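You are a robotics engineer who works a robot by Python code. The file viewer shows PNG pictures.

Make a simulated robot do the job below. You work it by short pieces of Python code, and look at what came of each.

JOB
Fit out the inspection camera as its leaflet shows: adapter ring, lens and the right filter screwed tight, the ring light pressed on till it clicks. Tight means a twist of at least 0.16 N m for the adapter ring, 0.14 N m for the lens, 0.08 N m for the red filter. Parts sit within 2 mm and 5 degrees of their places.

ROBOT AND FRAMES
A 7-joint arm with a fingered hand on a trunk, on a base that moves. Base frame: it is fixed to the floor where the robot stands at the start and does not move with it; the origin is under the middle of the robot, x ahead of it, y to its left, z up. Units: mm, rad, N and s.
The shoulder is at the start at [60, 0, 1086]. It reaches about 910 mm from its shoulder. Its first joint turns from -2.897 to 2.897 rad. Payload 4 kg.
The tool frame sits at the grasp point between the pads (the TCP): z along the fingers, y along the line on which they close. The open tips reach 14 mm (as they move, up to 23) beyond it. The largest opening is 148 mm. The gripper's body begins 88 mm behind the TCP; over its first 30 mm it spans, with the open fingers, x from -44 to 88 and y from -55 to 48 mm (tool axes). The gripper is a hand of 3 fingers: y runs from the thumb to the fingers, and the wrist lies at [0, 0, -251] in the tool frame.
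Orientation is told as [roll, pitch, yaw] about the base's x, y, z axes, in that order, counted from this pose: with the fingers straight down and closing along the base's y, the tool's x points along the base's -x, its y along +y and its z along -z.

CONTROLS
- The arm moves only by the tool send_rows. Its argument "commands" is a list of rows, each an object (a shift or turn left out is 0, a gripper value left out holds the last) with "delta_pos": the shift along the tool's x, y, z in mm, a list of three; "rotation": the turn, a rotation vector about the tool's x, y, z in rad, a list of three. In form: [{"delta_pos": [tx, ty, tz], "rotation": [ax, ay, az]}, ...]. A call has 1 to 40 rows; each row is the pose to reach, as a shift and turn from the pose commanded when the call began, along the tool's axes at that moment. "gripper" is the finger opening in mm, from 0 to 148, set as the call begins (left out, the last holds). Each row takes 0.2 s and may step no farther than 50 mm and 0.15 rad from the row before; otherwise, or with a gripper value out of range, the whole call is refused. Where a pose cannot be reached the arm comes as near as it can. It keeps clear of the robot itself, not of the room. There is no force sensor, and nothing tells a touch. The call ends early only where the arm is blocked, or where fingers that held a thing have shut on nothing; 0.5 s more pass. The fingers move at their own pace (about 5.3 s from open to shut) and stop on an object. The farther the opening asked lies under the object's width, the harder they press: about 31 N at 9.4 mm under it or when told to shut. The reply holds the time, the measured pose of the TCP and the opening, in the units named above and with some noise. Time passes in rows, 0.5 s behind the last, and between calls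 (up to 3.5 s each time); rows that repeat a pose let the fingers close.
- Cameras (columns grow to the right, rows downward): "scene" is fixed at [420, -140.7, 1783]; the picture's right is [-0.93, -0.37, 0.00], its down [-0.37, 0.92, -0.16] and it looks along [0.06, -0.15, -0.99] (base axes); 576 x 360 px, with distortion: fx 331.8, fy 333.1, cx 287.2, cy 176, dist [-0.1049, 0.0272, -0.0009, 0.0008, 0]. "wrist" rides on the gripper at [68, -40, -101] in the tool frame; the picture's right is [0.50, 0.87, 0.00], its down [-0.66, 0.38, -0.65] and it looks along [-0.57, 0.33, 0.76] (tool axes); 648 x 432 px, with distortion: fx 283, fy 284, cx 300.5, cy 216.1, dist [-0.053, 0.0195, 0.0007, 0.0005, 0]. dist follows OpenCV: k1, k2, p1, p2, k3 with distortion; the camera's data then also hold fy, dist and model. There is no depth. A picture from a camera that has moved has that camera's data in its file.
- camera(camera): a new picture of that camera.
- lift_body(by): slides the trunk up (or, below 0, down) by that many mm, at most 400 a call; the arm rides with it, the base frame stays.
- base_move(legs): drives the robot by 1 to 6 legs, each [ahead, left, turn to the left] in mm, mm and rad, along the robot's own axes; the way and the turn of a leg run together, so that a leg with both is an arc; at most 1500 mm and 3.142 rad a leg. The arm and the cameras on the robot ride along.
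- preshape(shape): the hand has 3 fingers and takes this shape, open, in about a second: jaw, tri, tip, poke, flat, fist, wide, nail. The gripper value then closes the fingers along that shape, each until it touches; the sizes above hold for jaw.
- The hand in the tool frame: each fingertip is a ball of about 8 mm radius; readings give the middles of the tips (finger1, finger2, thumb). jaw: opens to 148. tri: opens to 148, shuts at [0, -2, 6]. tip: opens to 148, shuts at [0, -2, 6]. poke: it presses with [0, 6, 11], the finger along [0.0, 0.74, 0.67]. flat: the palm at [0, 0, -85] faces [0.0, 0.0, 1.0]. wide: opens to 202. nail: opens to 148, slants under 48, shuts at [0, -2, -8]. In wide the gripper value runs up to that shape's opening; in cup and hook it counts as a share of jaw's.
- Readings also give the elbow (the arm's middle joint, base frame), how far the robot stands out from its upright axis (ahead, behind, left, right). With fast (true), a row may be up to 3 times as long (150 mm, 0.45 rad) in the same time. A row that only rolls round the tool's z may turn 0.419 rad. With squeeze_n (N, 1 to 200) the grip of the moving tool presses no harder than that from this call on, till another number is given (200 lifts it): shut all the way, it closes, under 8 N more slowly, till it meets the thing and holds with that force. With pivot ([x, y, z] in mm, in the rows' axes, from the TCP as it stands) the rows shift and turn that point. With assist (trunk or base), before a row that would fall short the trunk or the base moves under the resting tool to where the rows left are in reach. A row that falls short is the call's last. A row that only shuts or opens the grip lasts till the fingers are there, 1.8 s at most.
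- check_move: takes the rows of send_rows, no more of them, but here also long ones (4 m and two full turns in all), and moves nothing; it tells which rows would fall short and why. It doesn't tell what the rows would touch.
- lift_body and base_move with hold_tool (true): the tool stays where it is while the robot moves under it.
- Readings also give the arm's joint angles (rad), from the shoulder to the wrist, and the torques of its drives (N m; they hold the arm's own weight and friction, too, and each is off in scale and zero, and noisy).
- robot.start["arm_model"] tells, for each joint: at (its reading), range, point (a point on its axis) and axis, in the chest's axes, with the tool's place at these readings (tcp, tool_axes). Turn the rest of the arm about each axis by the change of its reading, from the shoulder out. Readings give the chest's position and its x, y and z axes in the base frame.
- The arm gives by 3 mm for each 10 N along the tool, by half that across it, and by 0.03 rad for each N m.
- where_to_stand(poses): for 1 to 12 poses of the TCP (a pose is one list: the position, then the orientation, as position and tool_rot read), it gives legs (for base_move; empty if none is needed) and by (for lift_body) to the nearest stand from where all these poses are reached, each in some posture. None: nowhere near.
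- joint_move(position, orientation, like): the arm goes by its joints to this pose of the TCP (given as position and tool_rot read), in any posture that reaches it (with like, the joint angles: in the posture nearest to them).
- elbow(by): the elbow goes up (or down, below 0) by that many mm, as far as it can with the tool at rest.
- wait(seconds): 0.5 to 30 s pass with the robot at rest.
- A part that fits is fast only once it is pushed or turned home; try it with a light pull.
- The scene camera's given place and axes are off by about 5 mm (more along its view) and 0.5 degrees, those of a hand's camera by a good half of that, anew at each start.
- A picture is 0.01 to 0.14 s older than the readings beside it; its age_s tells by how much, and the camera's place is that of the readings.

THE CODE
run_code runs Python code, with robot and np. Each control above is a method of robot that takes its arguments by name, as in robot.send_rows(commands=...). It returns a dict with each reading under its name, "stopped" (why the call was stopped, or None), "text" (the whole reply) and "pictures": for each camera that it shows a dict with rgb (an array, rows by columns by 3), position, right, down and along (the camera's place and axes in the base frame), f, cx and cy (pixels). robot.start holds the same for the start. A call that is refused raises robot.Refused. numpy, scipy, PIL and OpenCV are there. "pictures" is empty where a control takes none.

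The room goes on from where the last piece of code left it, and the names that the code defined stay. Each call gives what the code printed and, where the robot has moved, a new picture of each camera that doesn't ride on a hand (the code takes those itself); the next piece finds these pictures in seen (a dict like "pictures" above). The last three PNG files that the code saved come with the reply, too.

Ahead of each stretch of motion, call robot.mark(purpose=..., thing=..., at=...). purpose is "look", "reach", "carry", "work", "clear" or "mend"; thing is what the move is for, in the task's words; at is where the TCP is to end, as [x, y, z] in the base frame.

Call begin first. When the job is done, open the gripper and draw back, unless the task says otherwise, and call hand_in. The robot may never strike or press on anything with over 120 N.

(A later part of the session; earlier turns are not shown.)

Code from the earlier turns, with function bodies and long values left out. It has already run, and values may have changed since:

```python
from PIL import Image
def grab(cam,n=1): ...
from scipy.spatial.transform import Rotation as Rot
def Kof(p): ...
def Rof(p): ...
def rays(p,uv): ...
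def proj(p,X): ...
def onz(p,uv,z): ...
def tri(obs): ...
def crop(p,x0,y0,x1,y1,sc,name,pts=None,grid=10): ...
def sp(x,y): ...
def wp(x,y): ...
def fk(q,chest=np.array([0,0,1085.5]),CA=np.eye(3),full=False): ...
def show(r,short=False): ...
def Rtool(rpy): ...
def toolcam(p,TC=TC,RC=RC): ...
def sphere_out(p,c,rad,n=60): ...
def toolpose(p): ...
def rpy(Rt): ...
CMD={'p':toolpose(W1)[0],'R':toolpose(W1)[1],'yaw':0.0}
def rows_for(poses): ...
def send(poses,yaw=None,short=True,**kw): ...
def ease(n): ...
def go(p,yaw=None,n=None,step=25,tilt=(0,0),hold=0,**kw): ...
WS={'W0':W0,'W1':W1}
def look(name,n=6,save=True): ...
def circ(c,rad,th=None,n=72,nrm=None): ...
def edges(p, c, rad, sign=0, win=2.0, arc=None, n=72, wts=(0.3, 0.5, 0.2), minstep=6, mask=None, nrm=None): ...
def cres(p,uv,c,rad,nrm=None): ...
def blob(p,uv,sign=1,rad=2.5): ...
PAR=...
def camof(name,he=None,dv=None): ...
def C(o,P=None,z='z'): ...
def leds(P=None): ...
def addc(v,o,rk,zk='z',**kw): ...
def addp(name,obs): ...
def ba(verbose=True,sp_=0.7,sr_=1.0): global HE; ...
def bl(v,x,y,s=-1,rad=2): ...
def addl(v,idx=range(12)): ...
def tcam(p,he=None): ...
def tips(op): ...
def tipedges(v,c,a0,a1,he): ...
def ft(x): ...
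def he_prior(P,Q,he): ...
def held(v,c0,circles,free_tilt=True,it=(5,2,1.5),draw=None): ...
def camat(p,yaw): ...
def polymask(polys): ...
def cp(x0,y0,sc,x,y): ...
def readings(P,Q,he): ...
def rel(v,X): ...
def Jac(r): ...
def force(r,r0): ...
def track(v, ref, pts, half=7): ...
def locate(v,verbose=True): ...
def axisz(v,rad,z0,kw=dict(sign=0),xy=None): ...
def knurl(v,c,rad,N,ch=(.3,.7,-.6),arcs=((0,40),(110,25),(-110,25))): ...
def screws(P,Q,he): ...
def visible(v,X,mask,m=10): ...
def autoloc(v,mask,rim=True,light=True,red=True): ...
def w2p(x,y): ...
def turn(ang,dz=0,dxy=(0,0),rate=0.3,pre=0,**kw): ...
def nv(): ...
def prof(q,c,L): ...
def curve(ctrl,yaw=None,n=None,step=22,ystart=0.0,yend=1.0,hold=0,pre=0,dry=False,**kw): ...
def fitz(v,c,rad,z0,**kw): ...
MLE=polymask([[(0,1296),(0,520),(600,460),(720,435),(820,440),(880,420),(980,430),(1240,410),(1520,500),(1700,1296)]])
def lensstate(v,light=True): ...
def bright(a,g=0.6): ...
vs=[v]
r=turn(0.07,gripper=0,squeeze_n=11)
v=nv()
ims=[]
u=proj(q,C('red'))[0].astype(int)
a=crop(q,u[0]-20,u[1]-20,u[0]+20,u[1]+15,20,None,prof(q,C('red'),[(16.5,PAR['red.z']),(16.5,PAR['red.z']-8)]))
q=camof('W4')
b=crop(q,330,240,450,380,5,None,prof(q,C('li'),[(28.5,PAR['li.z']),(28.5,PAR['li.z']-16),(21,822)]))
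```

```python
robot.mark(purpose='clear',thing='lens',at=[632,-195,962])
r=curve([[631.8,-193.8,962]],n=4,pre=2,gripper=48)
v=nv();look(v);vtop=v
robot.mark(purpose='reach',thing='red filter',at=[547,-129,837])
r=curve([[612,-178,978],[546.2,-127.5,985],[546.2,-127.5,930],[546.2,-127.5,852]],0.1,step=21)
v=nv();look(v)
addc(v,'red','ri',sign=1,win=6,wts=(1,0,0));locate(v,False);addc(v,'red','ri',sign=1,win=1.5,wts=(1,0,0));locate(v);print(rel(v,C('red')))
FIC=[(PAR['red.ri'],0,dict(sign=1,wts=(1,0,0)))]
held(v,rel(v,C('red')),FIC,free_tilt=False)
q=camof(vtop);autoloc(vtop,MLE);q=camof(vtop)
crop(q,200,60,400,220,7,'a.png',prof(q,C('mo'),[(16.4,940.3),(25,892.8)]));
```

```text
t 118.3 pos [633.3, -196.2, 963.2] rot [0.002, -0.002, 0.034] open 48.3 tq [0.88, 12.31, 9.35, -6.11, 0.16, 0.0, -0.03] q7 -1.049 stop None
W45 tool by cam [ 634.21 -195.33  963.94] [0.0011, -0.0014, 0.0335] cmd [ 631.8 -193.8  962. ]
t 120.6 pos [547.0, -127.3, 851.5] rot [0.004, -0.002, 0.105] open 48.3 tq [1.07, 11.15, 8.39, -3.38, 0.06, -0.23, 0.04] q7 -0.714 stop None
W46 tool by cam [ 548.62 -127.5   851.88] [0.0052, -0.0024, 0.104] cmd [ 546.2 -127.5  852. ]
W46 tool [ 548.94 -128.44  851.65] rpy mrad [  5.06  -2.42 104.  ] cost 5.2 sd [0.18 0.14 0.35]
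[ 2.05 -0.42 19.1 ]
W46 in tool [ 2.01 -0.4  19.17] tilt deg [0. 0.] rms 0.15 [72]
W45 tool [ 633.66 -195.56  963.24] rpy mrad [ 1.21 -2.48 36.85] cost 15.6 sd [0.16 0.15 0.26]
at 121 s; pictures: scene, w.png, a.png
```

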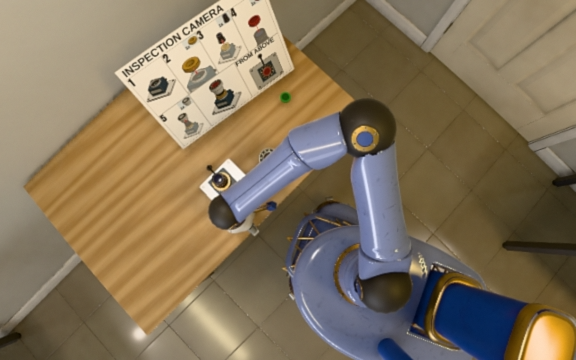

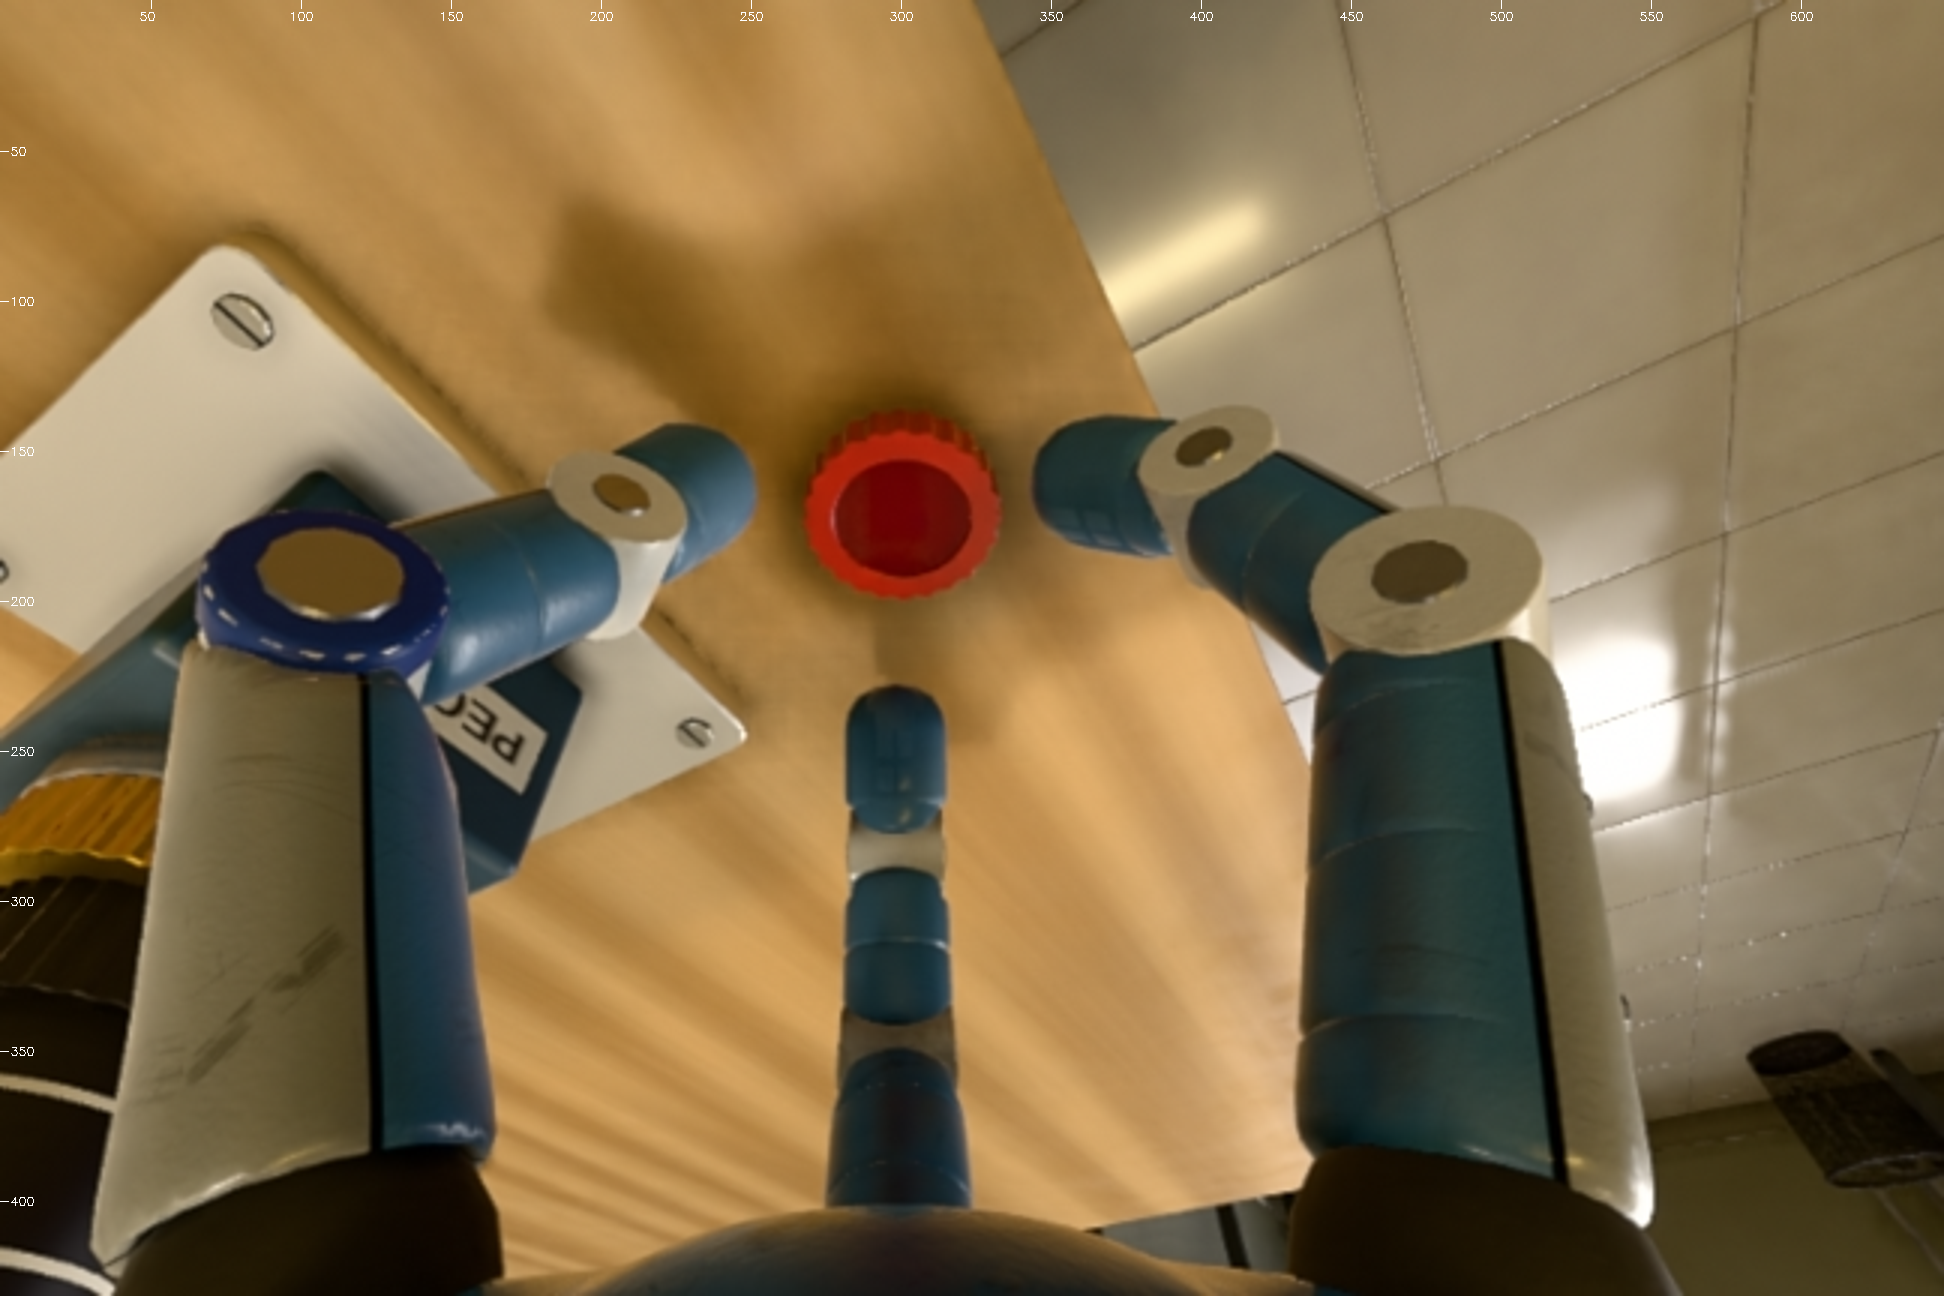

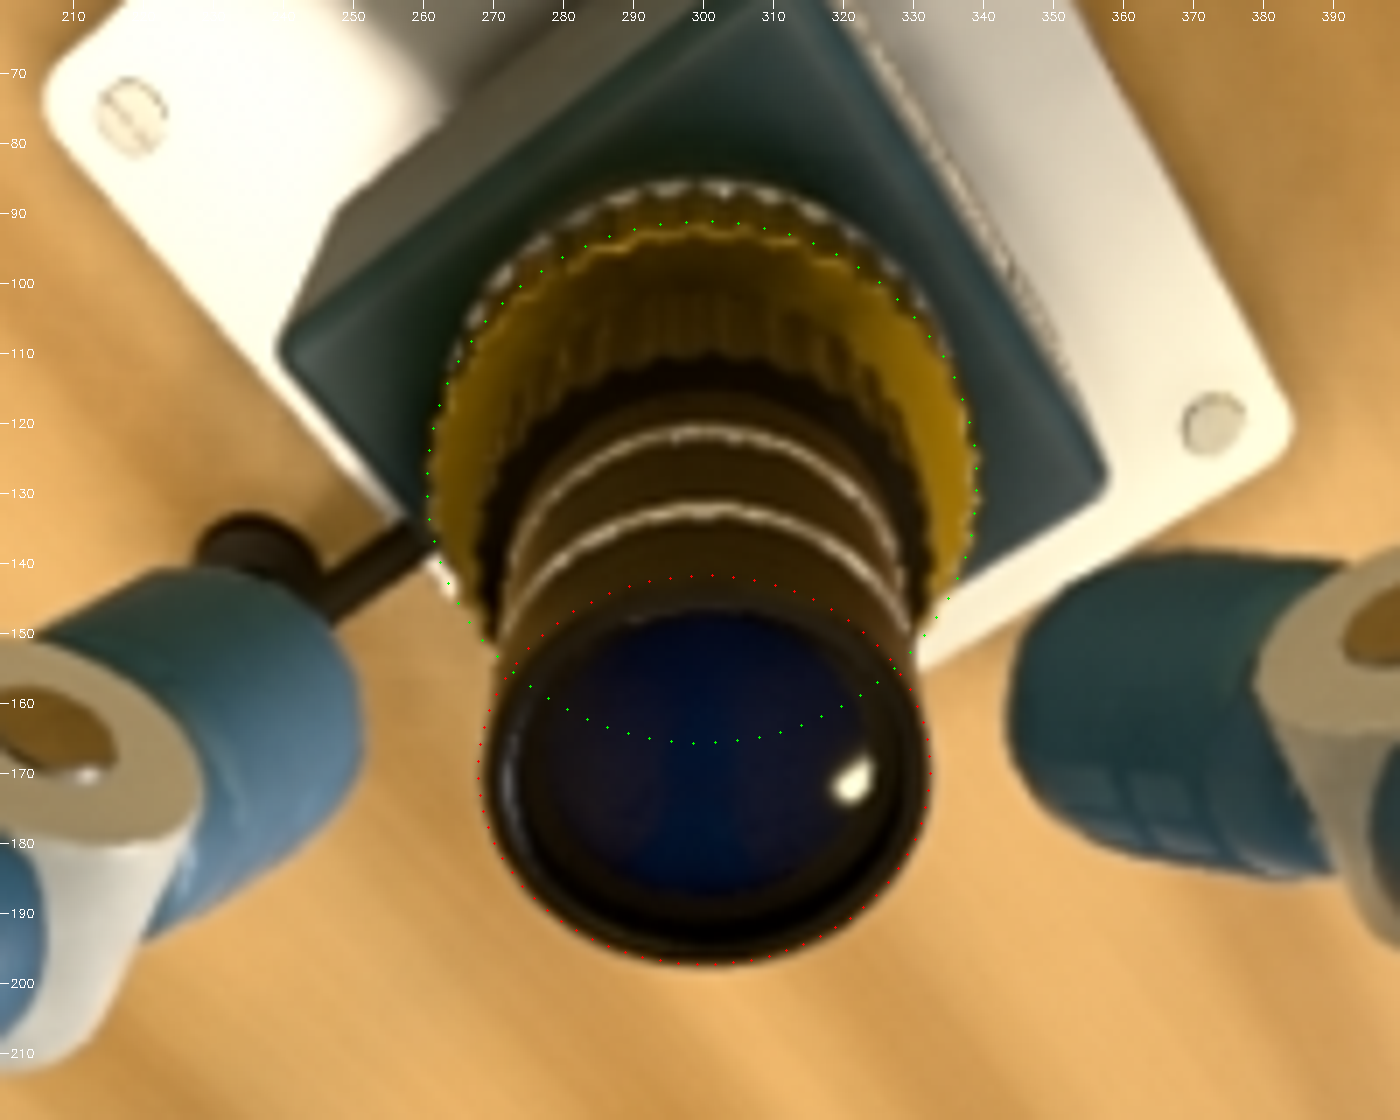

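```python
rb=r
r=go(CMD['p']+[-2.2,-0.7,-15.3],n=3,gripper=42,tilt=(-0.003,0.002));force(r,rb)
v=nv();look(v)
addc(v,'red','ri',sign=1,win=6,wts=(1,0,0));locate(v,False);addc(v,'red','ri',sign=1,win=1.5,wts=(1,0,0));locate(v);print(rel(v,C('red')),r['fingertips'])
held(v,rel(v,C('red')),FIC);
```

```text
t 121.8 pos [545.0, -130.1, 837.8] rot [-0.007, 0.004, 0.102] open 42.5 tq [1.3, 10.15, 8.29, -3.09, 0.04, -0.11, -0.03] q7 -0.682 stop None
  dtau [ 0.23 -1.   -0.1   0.29 -0.02  0.12 -0.07]  push on world F [-0.18 -0.17 -2.02] M [0.01 0.04 0.08]
W47 tool by cam [ 548.05 -129.15  837.41] [-0.0066, 0.0031, 0.1026] cmd [ 544.  -128.2  836.7]
W47 tool [ 547.17 -129.75  837.14] rpy mrad [ -6.83   3.17 102.6 ] cost 5.1 sd [0.18 0.14 0.31]
[0.09 0.84 4.59] [[25.2, 13.9, 6.5], [-24.2, 13.4, 6.0], [0.3, -28.3, 4.7]]
W47 in tool [0.1  0.83 4.58] tilt deg [-0.87 -0.08] rms 0.14 [72]
at 122 s; pictures: scene, w.png
```

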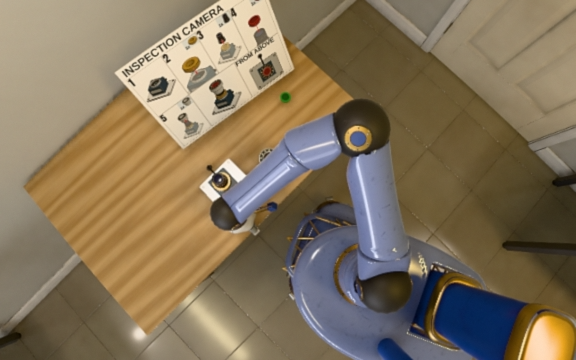

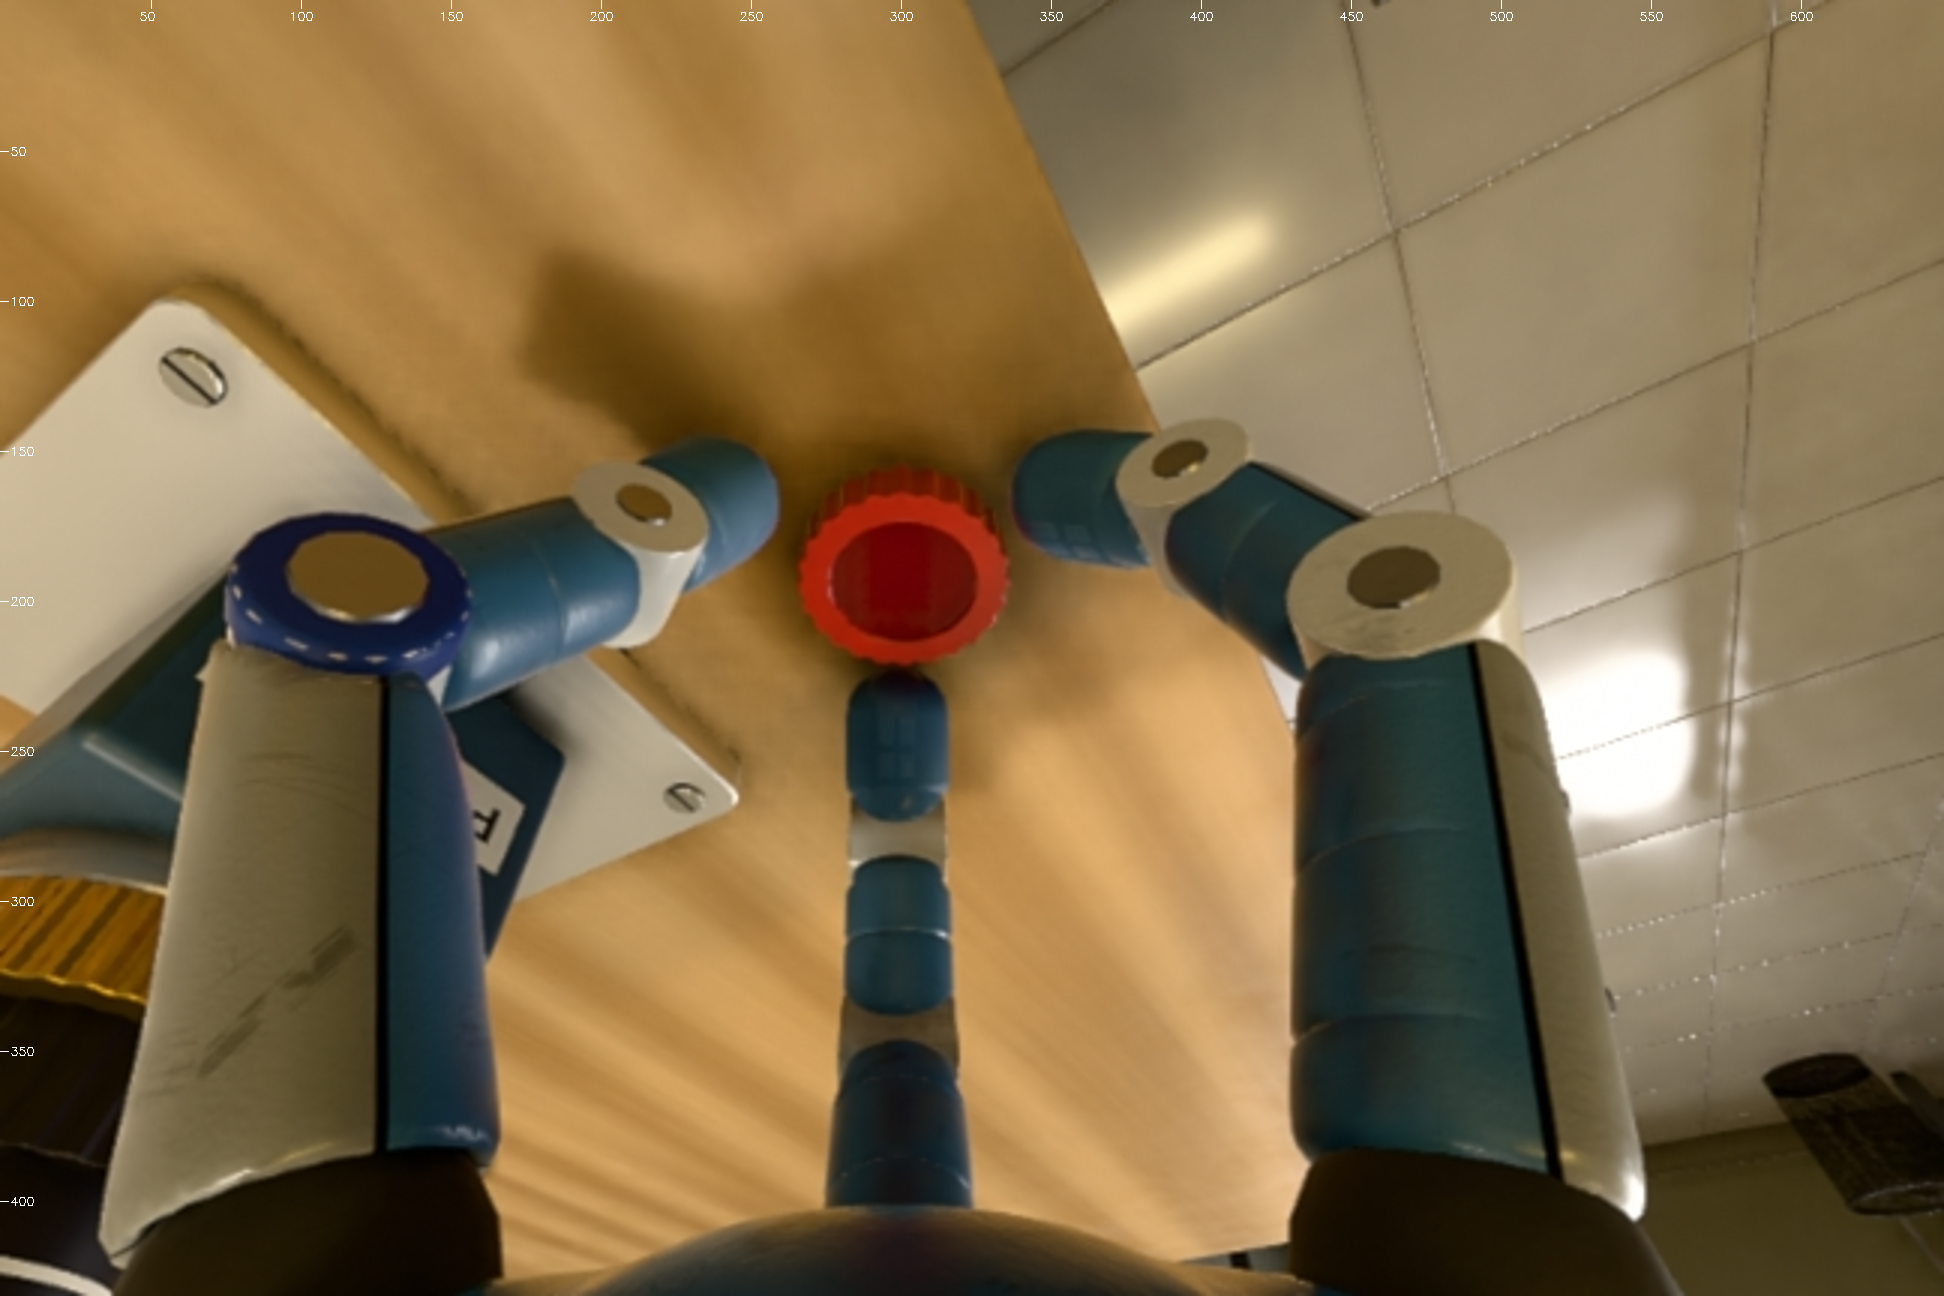

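```python
r=go(CMD['p']+[-0.1,0.4,-1.0],n=1,hold=3,gripper=0,squeeze_n=8);force(r,rb)
v=nv();look(v);print(r['fingertips']);xf=held(v,[0,0,3.5],FIC,draw='a.png');
```

```text
t 123.1 pos [543.7, -128.7, 836.3] rot [-0.002, 0.003, 0.101] open 28.0 tq [0.5, 10.75, 8.13, -3.91, 0.13, -0.11, -0.01] q7 -0.679 stop None
  dtau [-0.57 -0.4  -0.26 -0.53  0.07  0.12 -0.05]  push on world F [ 0.94  0.38 -0.92] M [-0.11  0.33  0.03]
W48 tool by cam [ 544.05 -128.24  836.24] [-0.0012, 0.0032, 0.1035] cmd [ 543.9 -127.8  835.7]
[[18.9, 9.5, 6.6], [-19.3, 10.7, 5.8], [0.2, -21.6, 6.0]]
W48 in tool [-0.37 -0.48  3.89] tilt deg [-0.09  0.25] rms 0.2 [72]
at 123 s; pictures: scene, w.png, a.png
```

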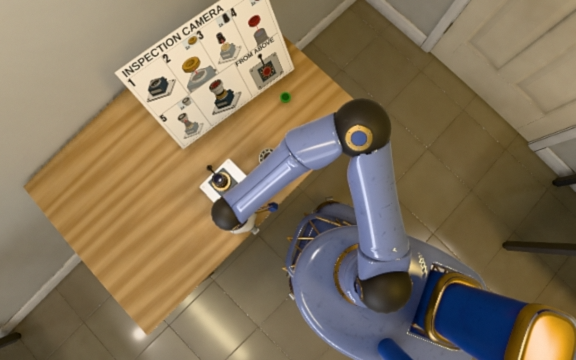

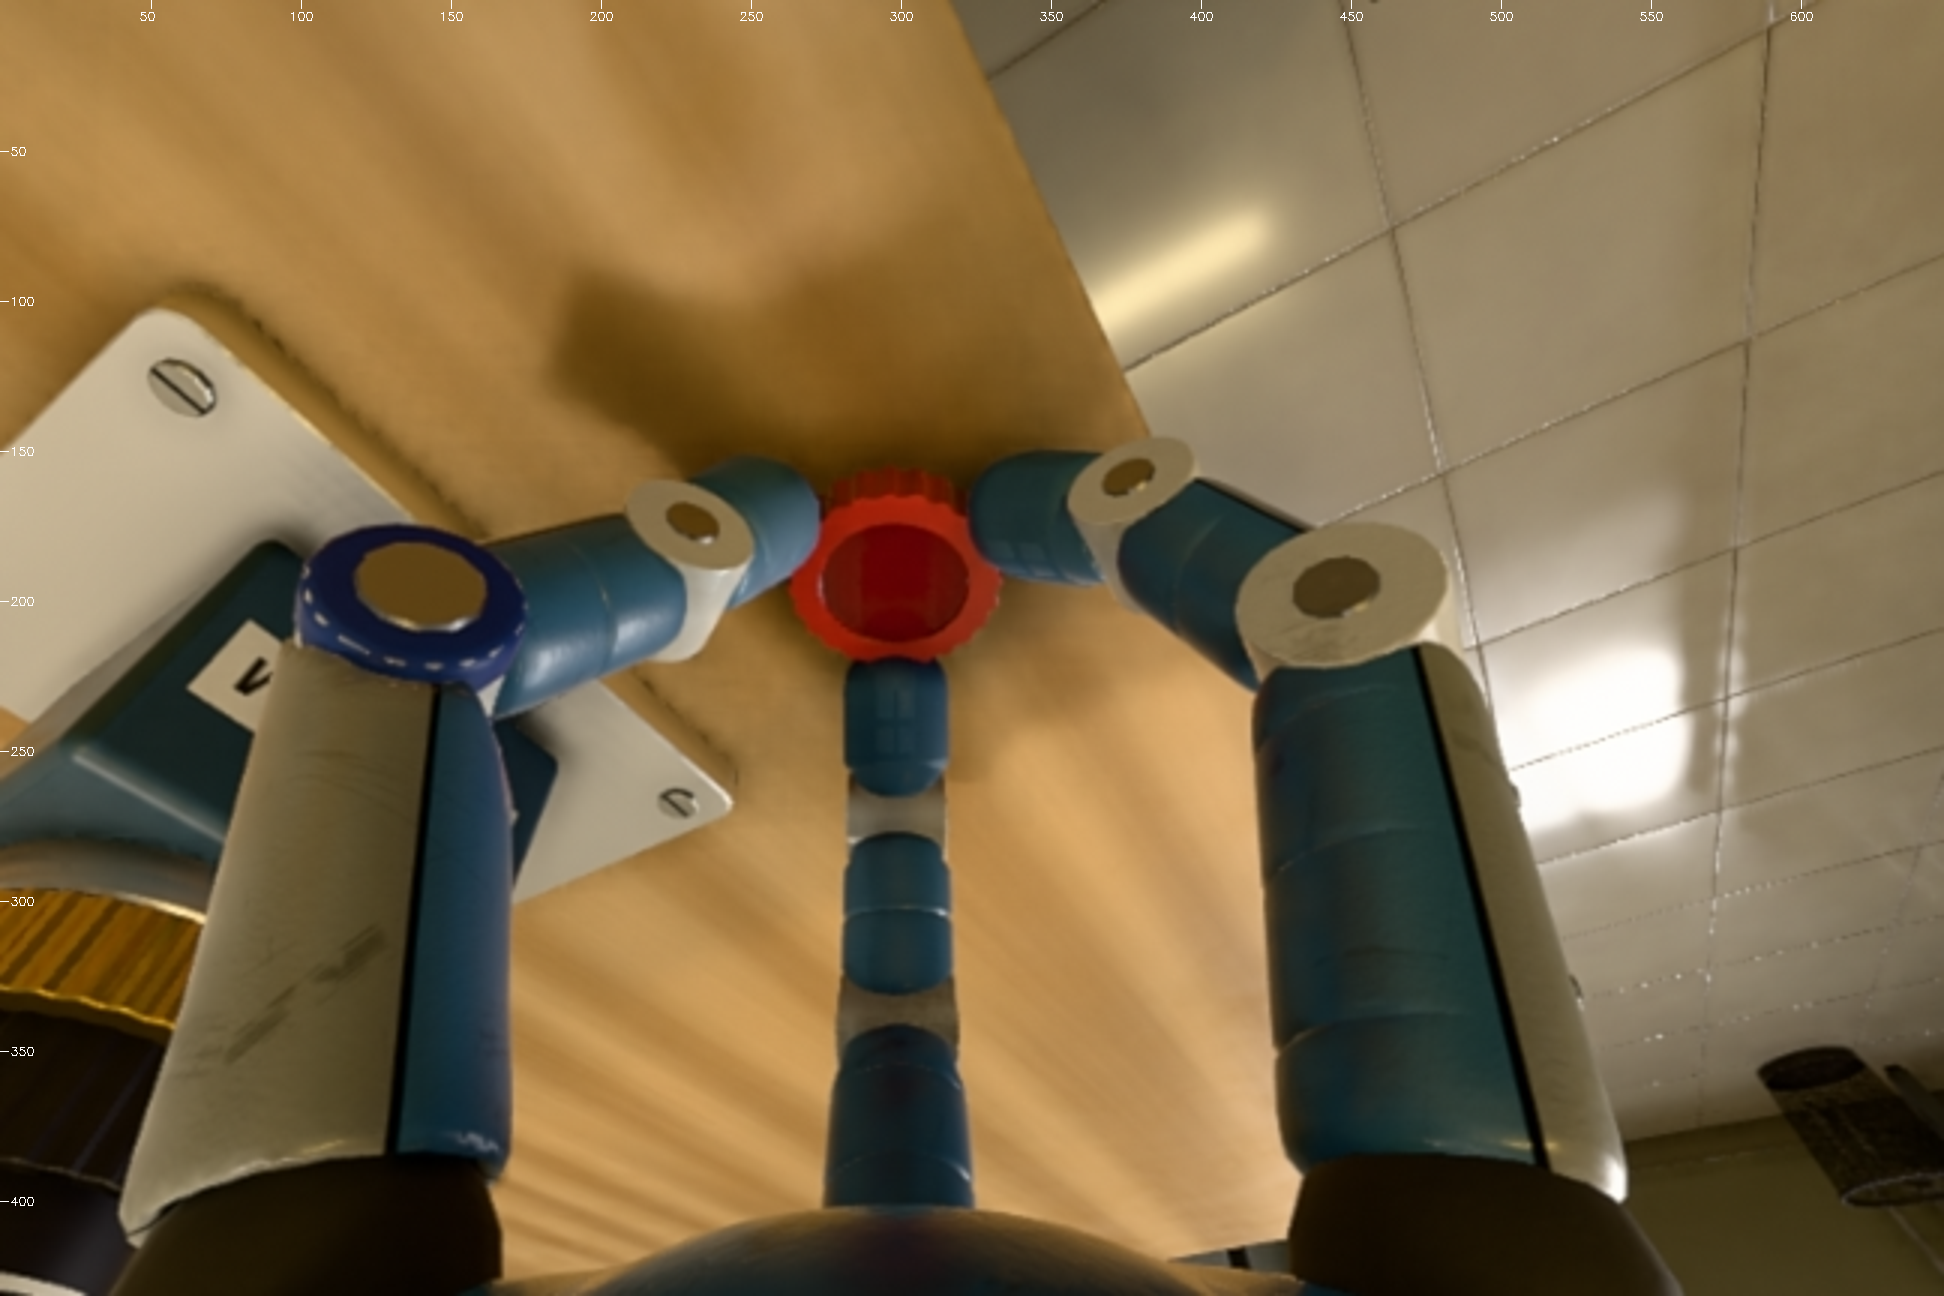

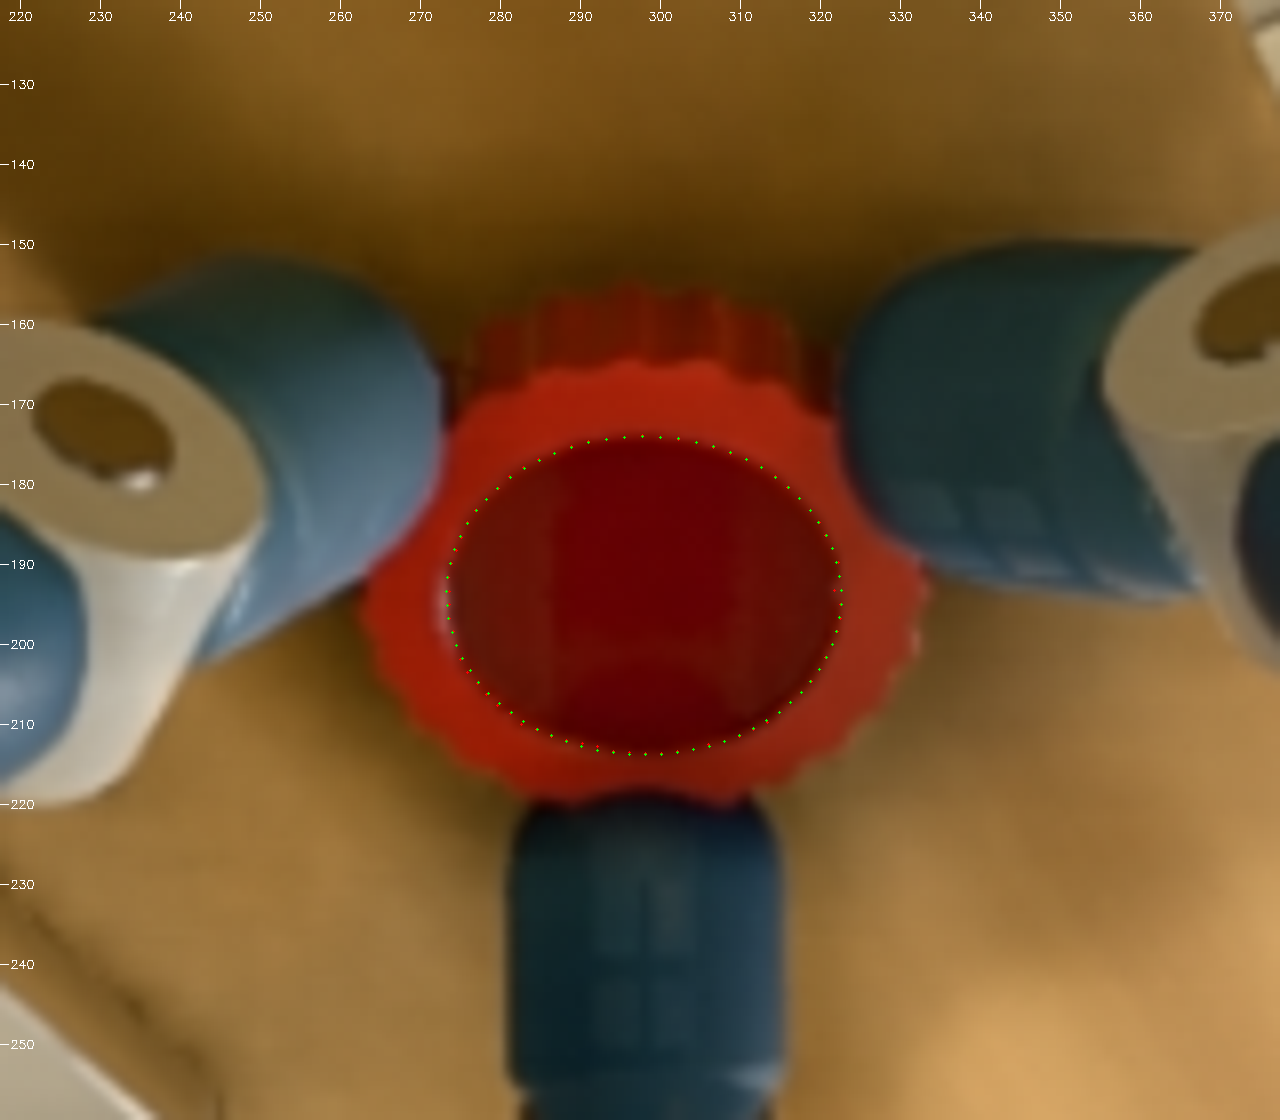

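```python
robot.mark(purpose='carry',thing='red filter',at=[633,-195.5,954.5])
r=curve([[544,-128,930],[544,-128,1000],[625,-189,1012],[632.0,-193.7,992],[632.0,-193.7,961]],1.85,ystart=0.08,yend=0.97,short=False)
v=nv();look(v);xf=held(v,[0,0,3.9],FIC)
MFI=polymask([[(0,1296),(0,520),(600,470),(740,445),(830,465),(900,455),(980,460),(1190,425),(1480,510),(1700,1296)]])
autoloc(v,MFI);q=camof(v)
crop(q,220,70,380,230,8,'a.png',prof(q,C('mo'),[(16.4,940.5),(25,892.8)]))
tp,Rt=q['tool'];bot=xf[:3]+Rot.from_rotvec([xf[3],xf[4],0]).apply([0,0,10.3]);print('filter bottom',tp+Rt@bot,'axis',C('mo'))
```

```text
time: 127.3
position: [633.7, -196.2, 962.3]
tool_rot: [0.004, 0.005, 1.852]
opening: 28.1
shape: jaw
fingertips: [[17.8, 10.7, 5.5], [-19.3, 10.7, 5.8], [0.2, -21.6, 6.0]]
joint angles: [-2.03, -1.19, -1.524, 1.798, -1.194, 1.534, -2.731]
joint torques: [1.12, 12.63, 10.95, -3.7, 0.04, -0.28, 0.04]
elbow: [364.0, -373.1, 1212.9]
joints allow a turn about the tool's z of: [6.283, -0.349]
trunk travel left (down, up): [-521.0, 69.0]
robot x, y, heading: [129.4, -111.5, 0.003]
stands out: [583.0, 343.0, 345.0, 343.0]
chest position: [131.4, -110.0, 1087.2]
chest axes: [[1.0, 0.0018, -0.0002], [-0.0018, 1.0, 0.0001], [0.0002, -0.0001, 1.0]] 
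stopped: None
W49 tool by cam [ 633.28 -197.31  962.44] [0.0034, 0.0059, 1.8497] cmd [ 632.  -193.7  961. ]
W49 in tool [-0.86 -0.42  4.14] tilt deg [ 0.1  -0.88] rms 0.15 [72]
W49 tool [ 633.34 -195.59  961.21] rpy mrad [   2.71    6.17 1853.53] cost 20.2 sd [0.12 0.15 0.21]
filter bottom [ 633.46 -194.59  946.76] axis [ 632.93 -195.47  880.61]
at 127 s; pictures: scene, w.png, a.png
```

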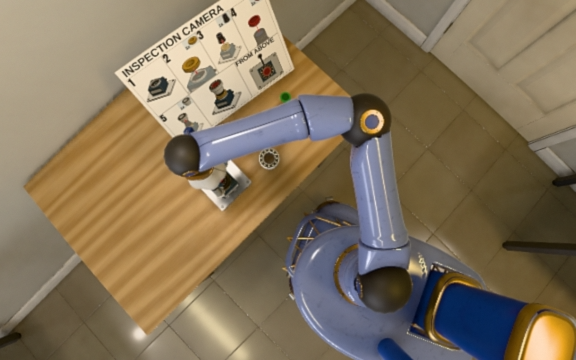

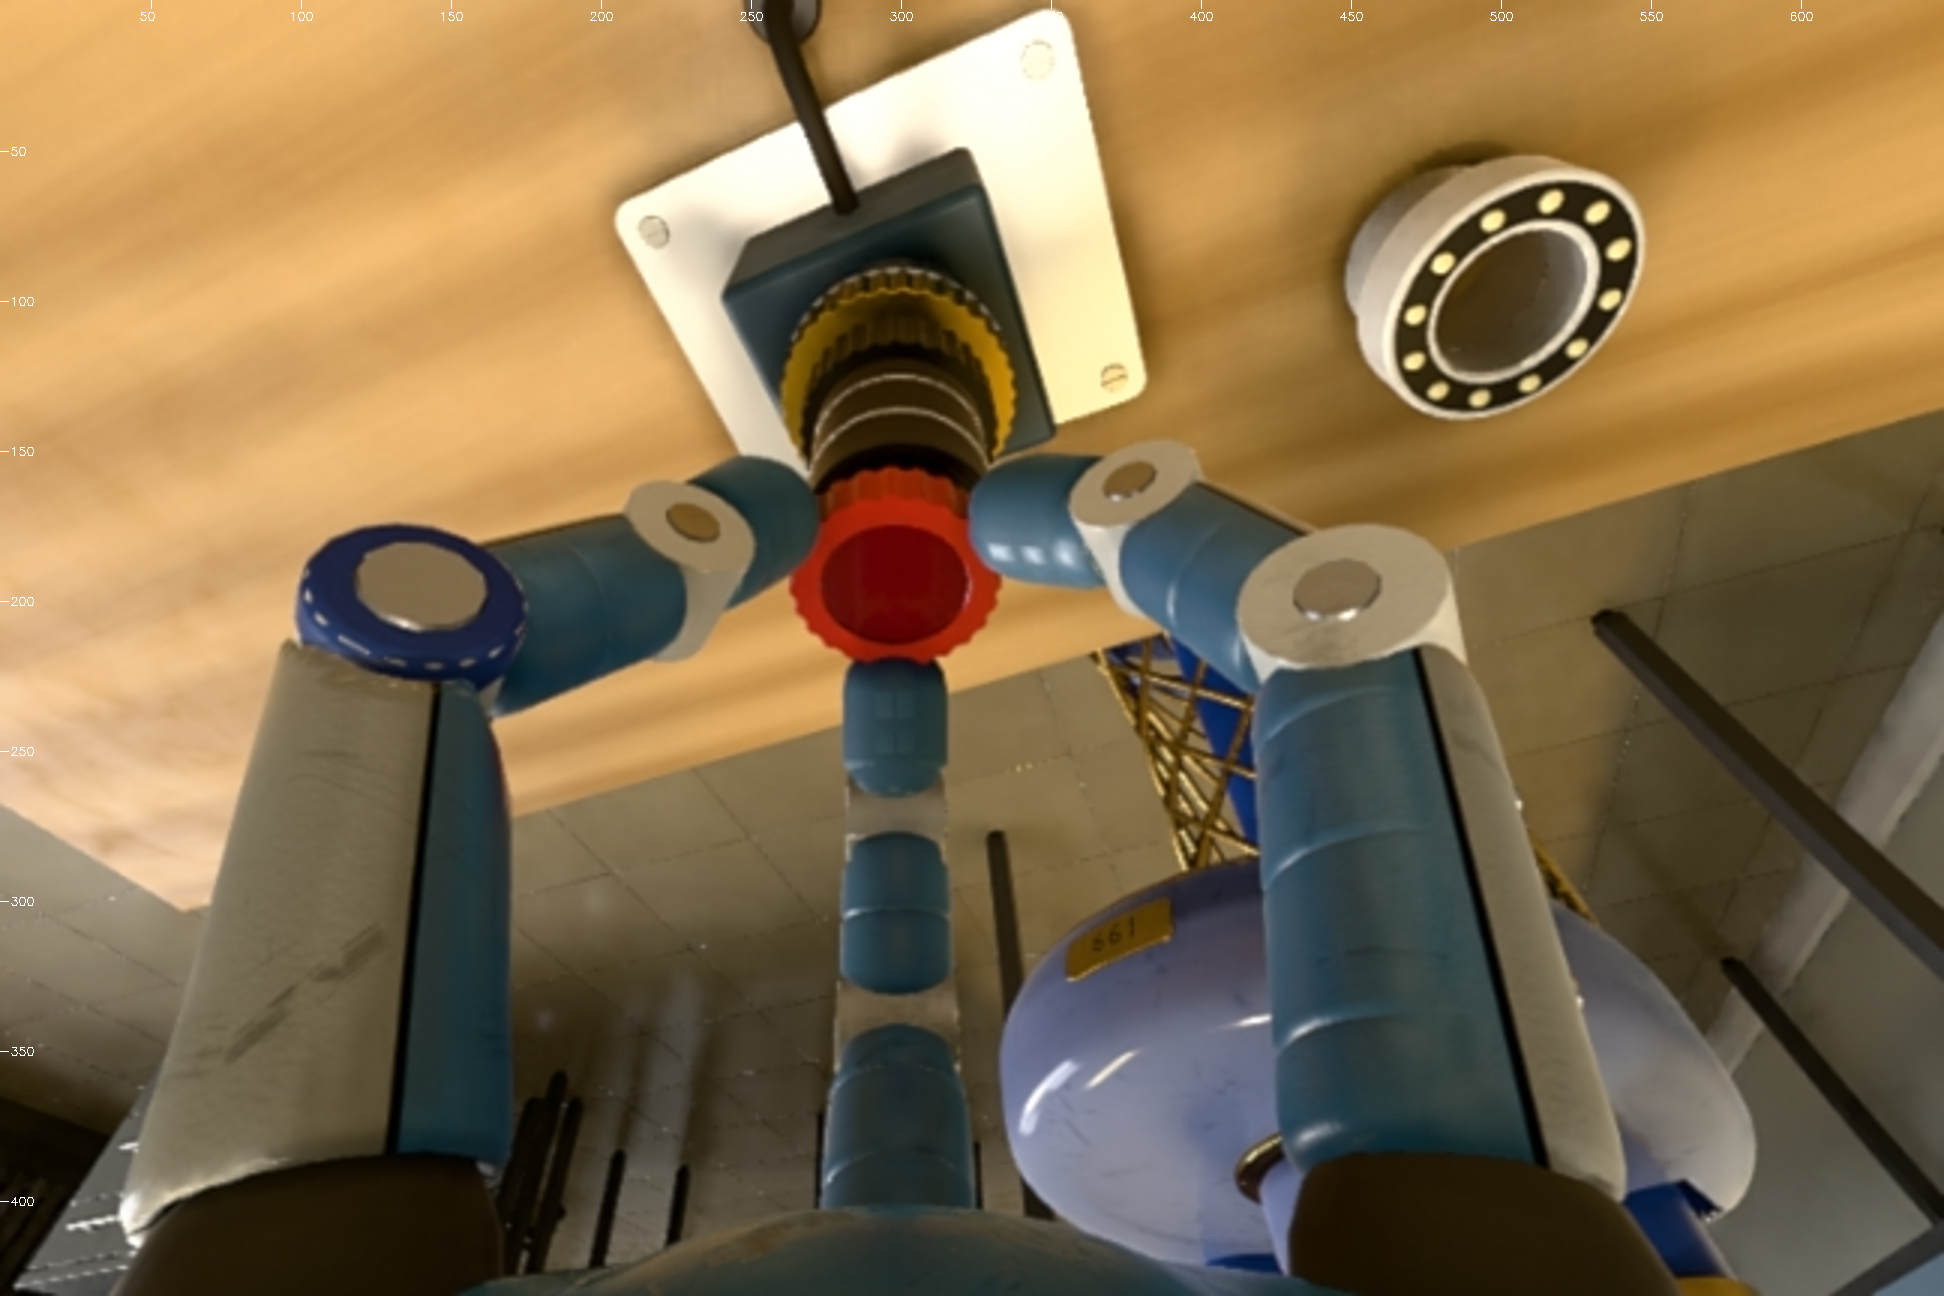

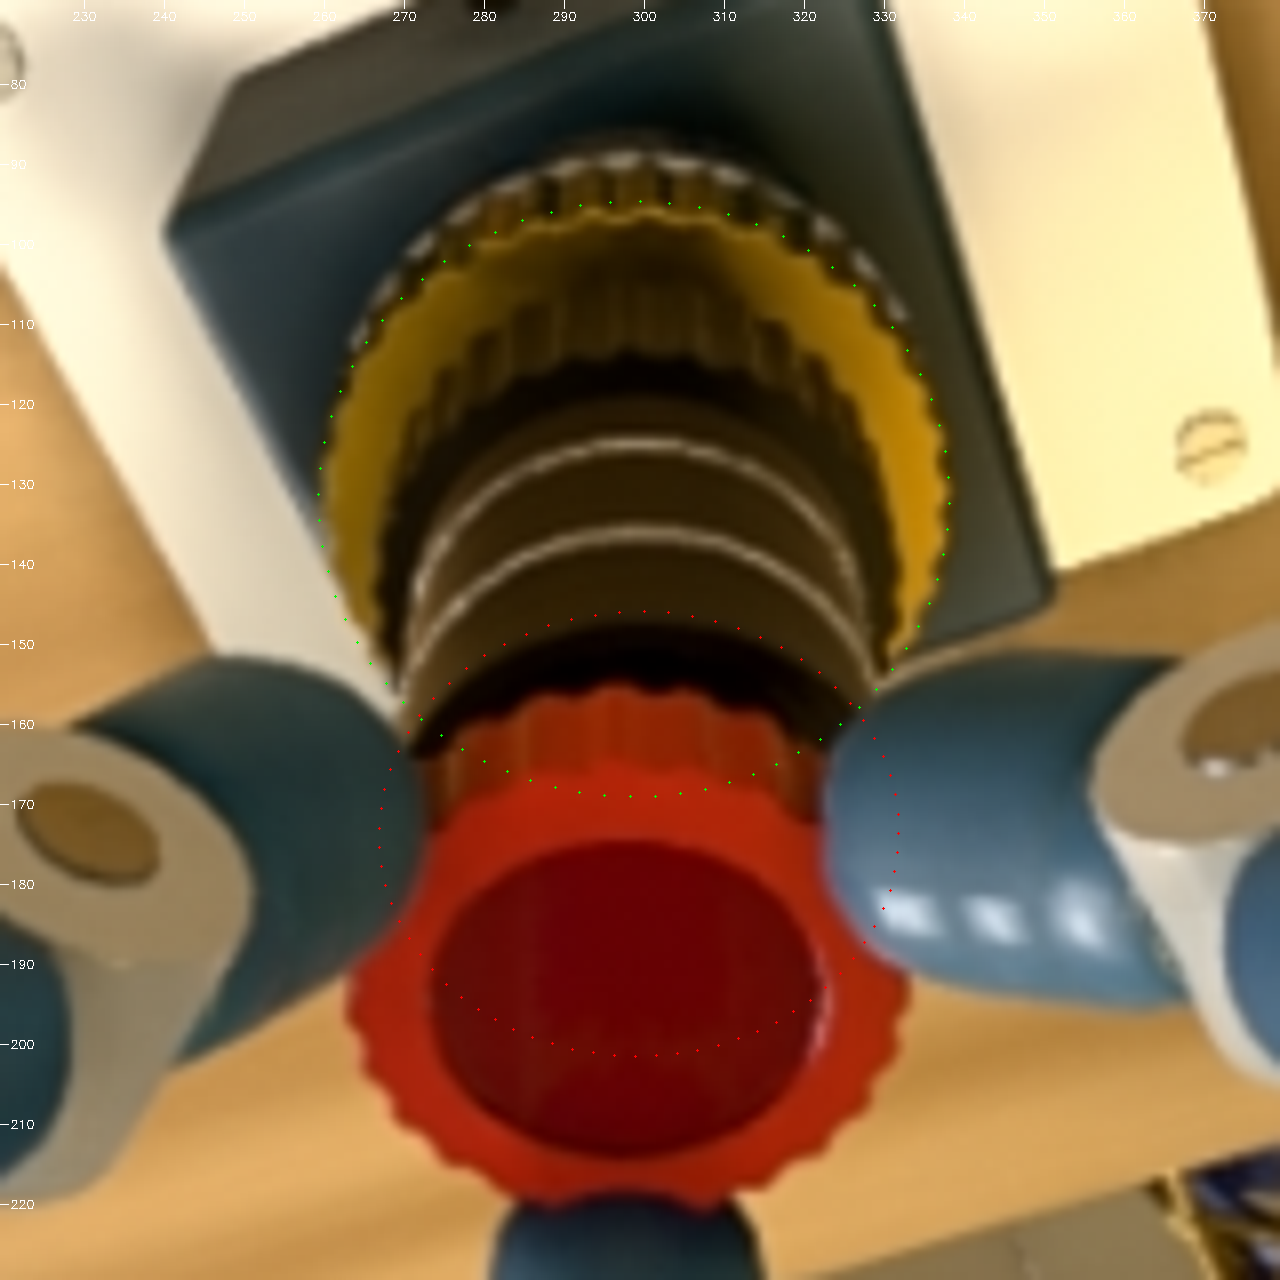

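```python
def filtstate(v):
    xf=held(v,[0,0,3.5],FIC,it=(6,2,1.5));autoloc(v,MFI,rim=True)
    tp,Rt=camof(v)['tool'];ax=Rt@Rot.from_rotvec([xf[3],xf[4],0]).apply([0,0,1]);top=tp+Rt@xf[:3]
    print('  filter top',top,'tilt deg',np.degrees(ax[:2]))
    z=axisz(v,PAR['red.ri'],top[2],kw=dict(sign=1,wts=(1,0,0)))[0]
    zl=np.mean([fitz(v,C('mo'),16.5,z0,sign=sg,arc=(0,50),minstep=5) for z0,sg in [(928.3,-1),(930.2,1)]]);print('  line z %.2f  filter over line %.2f'%(zl,z-zl))
rb=r;p=CMD['p'].copy()
r=curve([p+[-.4,-.9,-1],p+[-.4,-.9,-3.5],p+[-.4,-.9,-6.8]],n=4);force(r,rb)
v=nv();look(v);filtstate(v)
Image.fromarray(bright(crop(WS[v],240,120,360,230,10,None))).save('a.png')
```

```text
t 128.2 pos [632.2, -195.6, 954.6] rot [0.004, 0.005, 1.852] open 28.5 tq [1.59, 11.9, 9.61, -2.98, 0.05, 0.1, 0.04] q7 -2.73 stop None
  dtau [ 0.47 -0.73 -1.34  0.72  0.01  0.38  0.  ]  push on world F [-1.49 -0.71 -3.1 ] M [-0.06 -0.06  0.  ]
W50 tool by cam [ 631.27 -197.64  954.33] [0.0026, 0.0056, 1.8495] cmd [ 631.6 -194.6  954.2]
W50 in tool [-1.13 -0.62  4.31] tilt deg [ 0.37 -1.79] rms 0.14 [72]
W50 tool [ 632.18 -196.42  954.6 ] rpy mrad [   2.56    6.52 1852.94] cost 13.1 sd [0.11 0.14 0.19]
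  filter top [ 632.46 -195.2   950.29] tilt deg [-0.18  1.42]
W50 z 951.04 side -0.12 r 11.31
  line z 930.24  filter over line 20.80
at 128 s; pictures: scene, w.png, a.png
```

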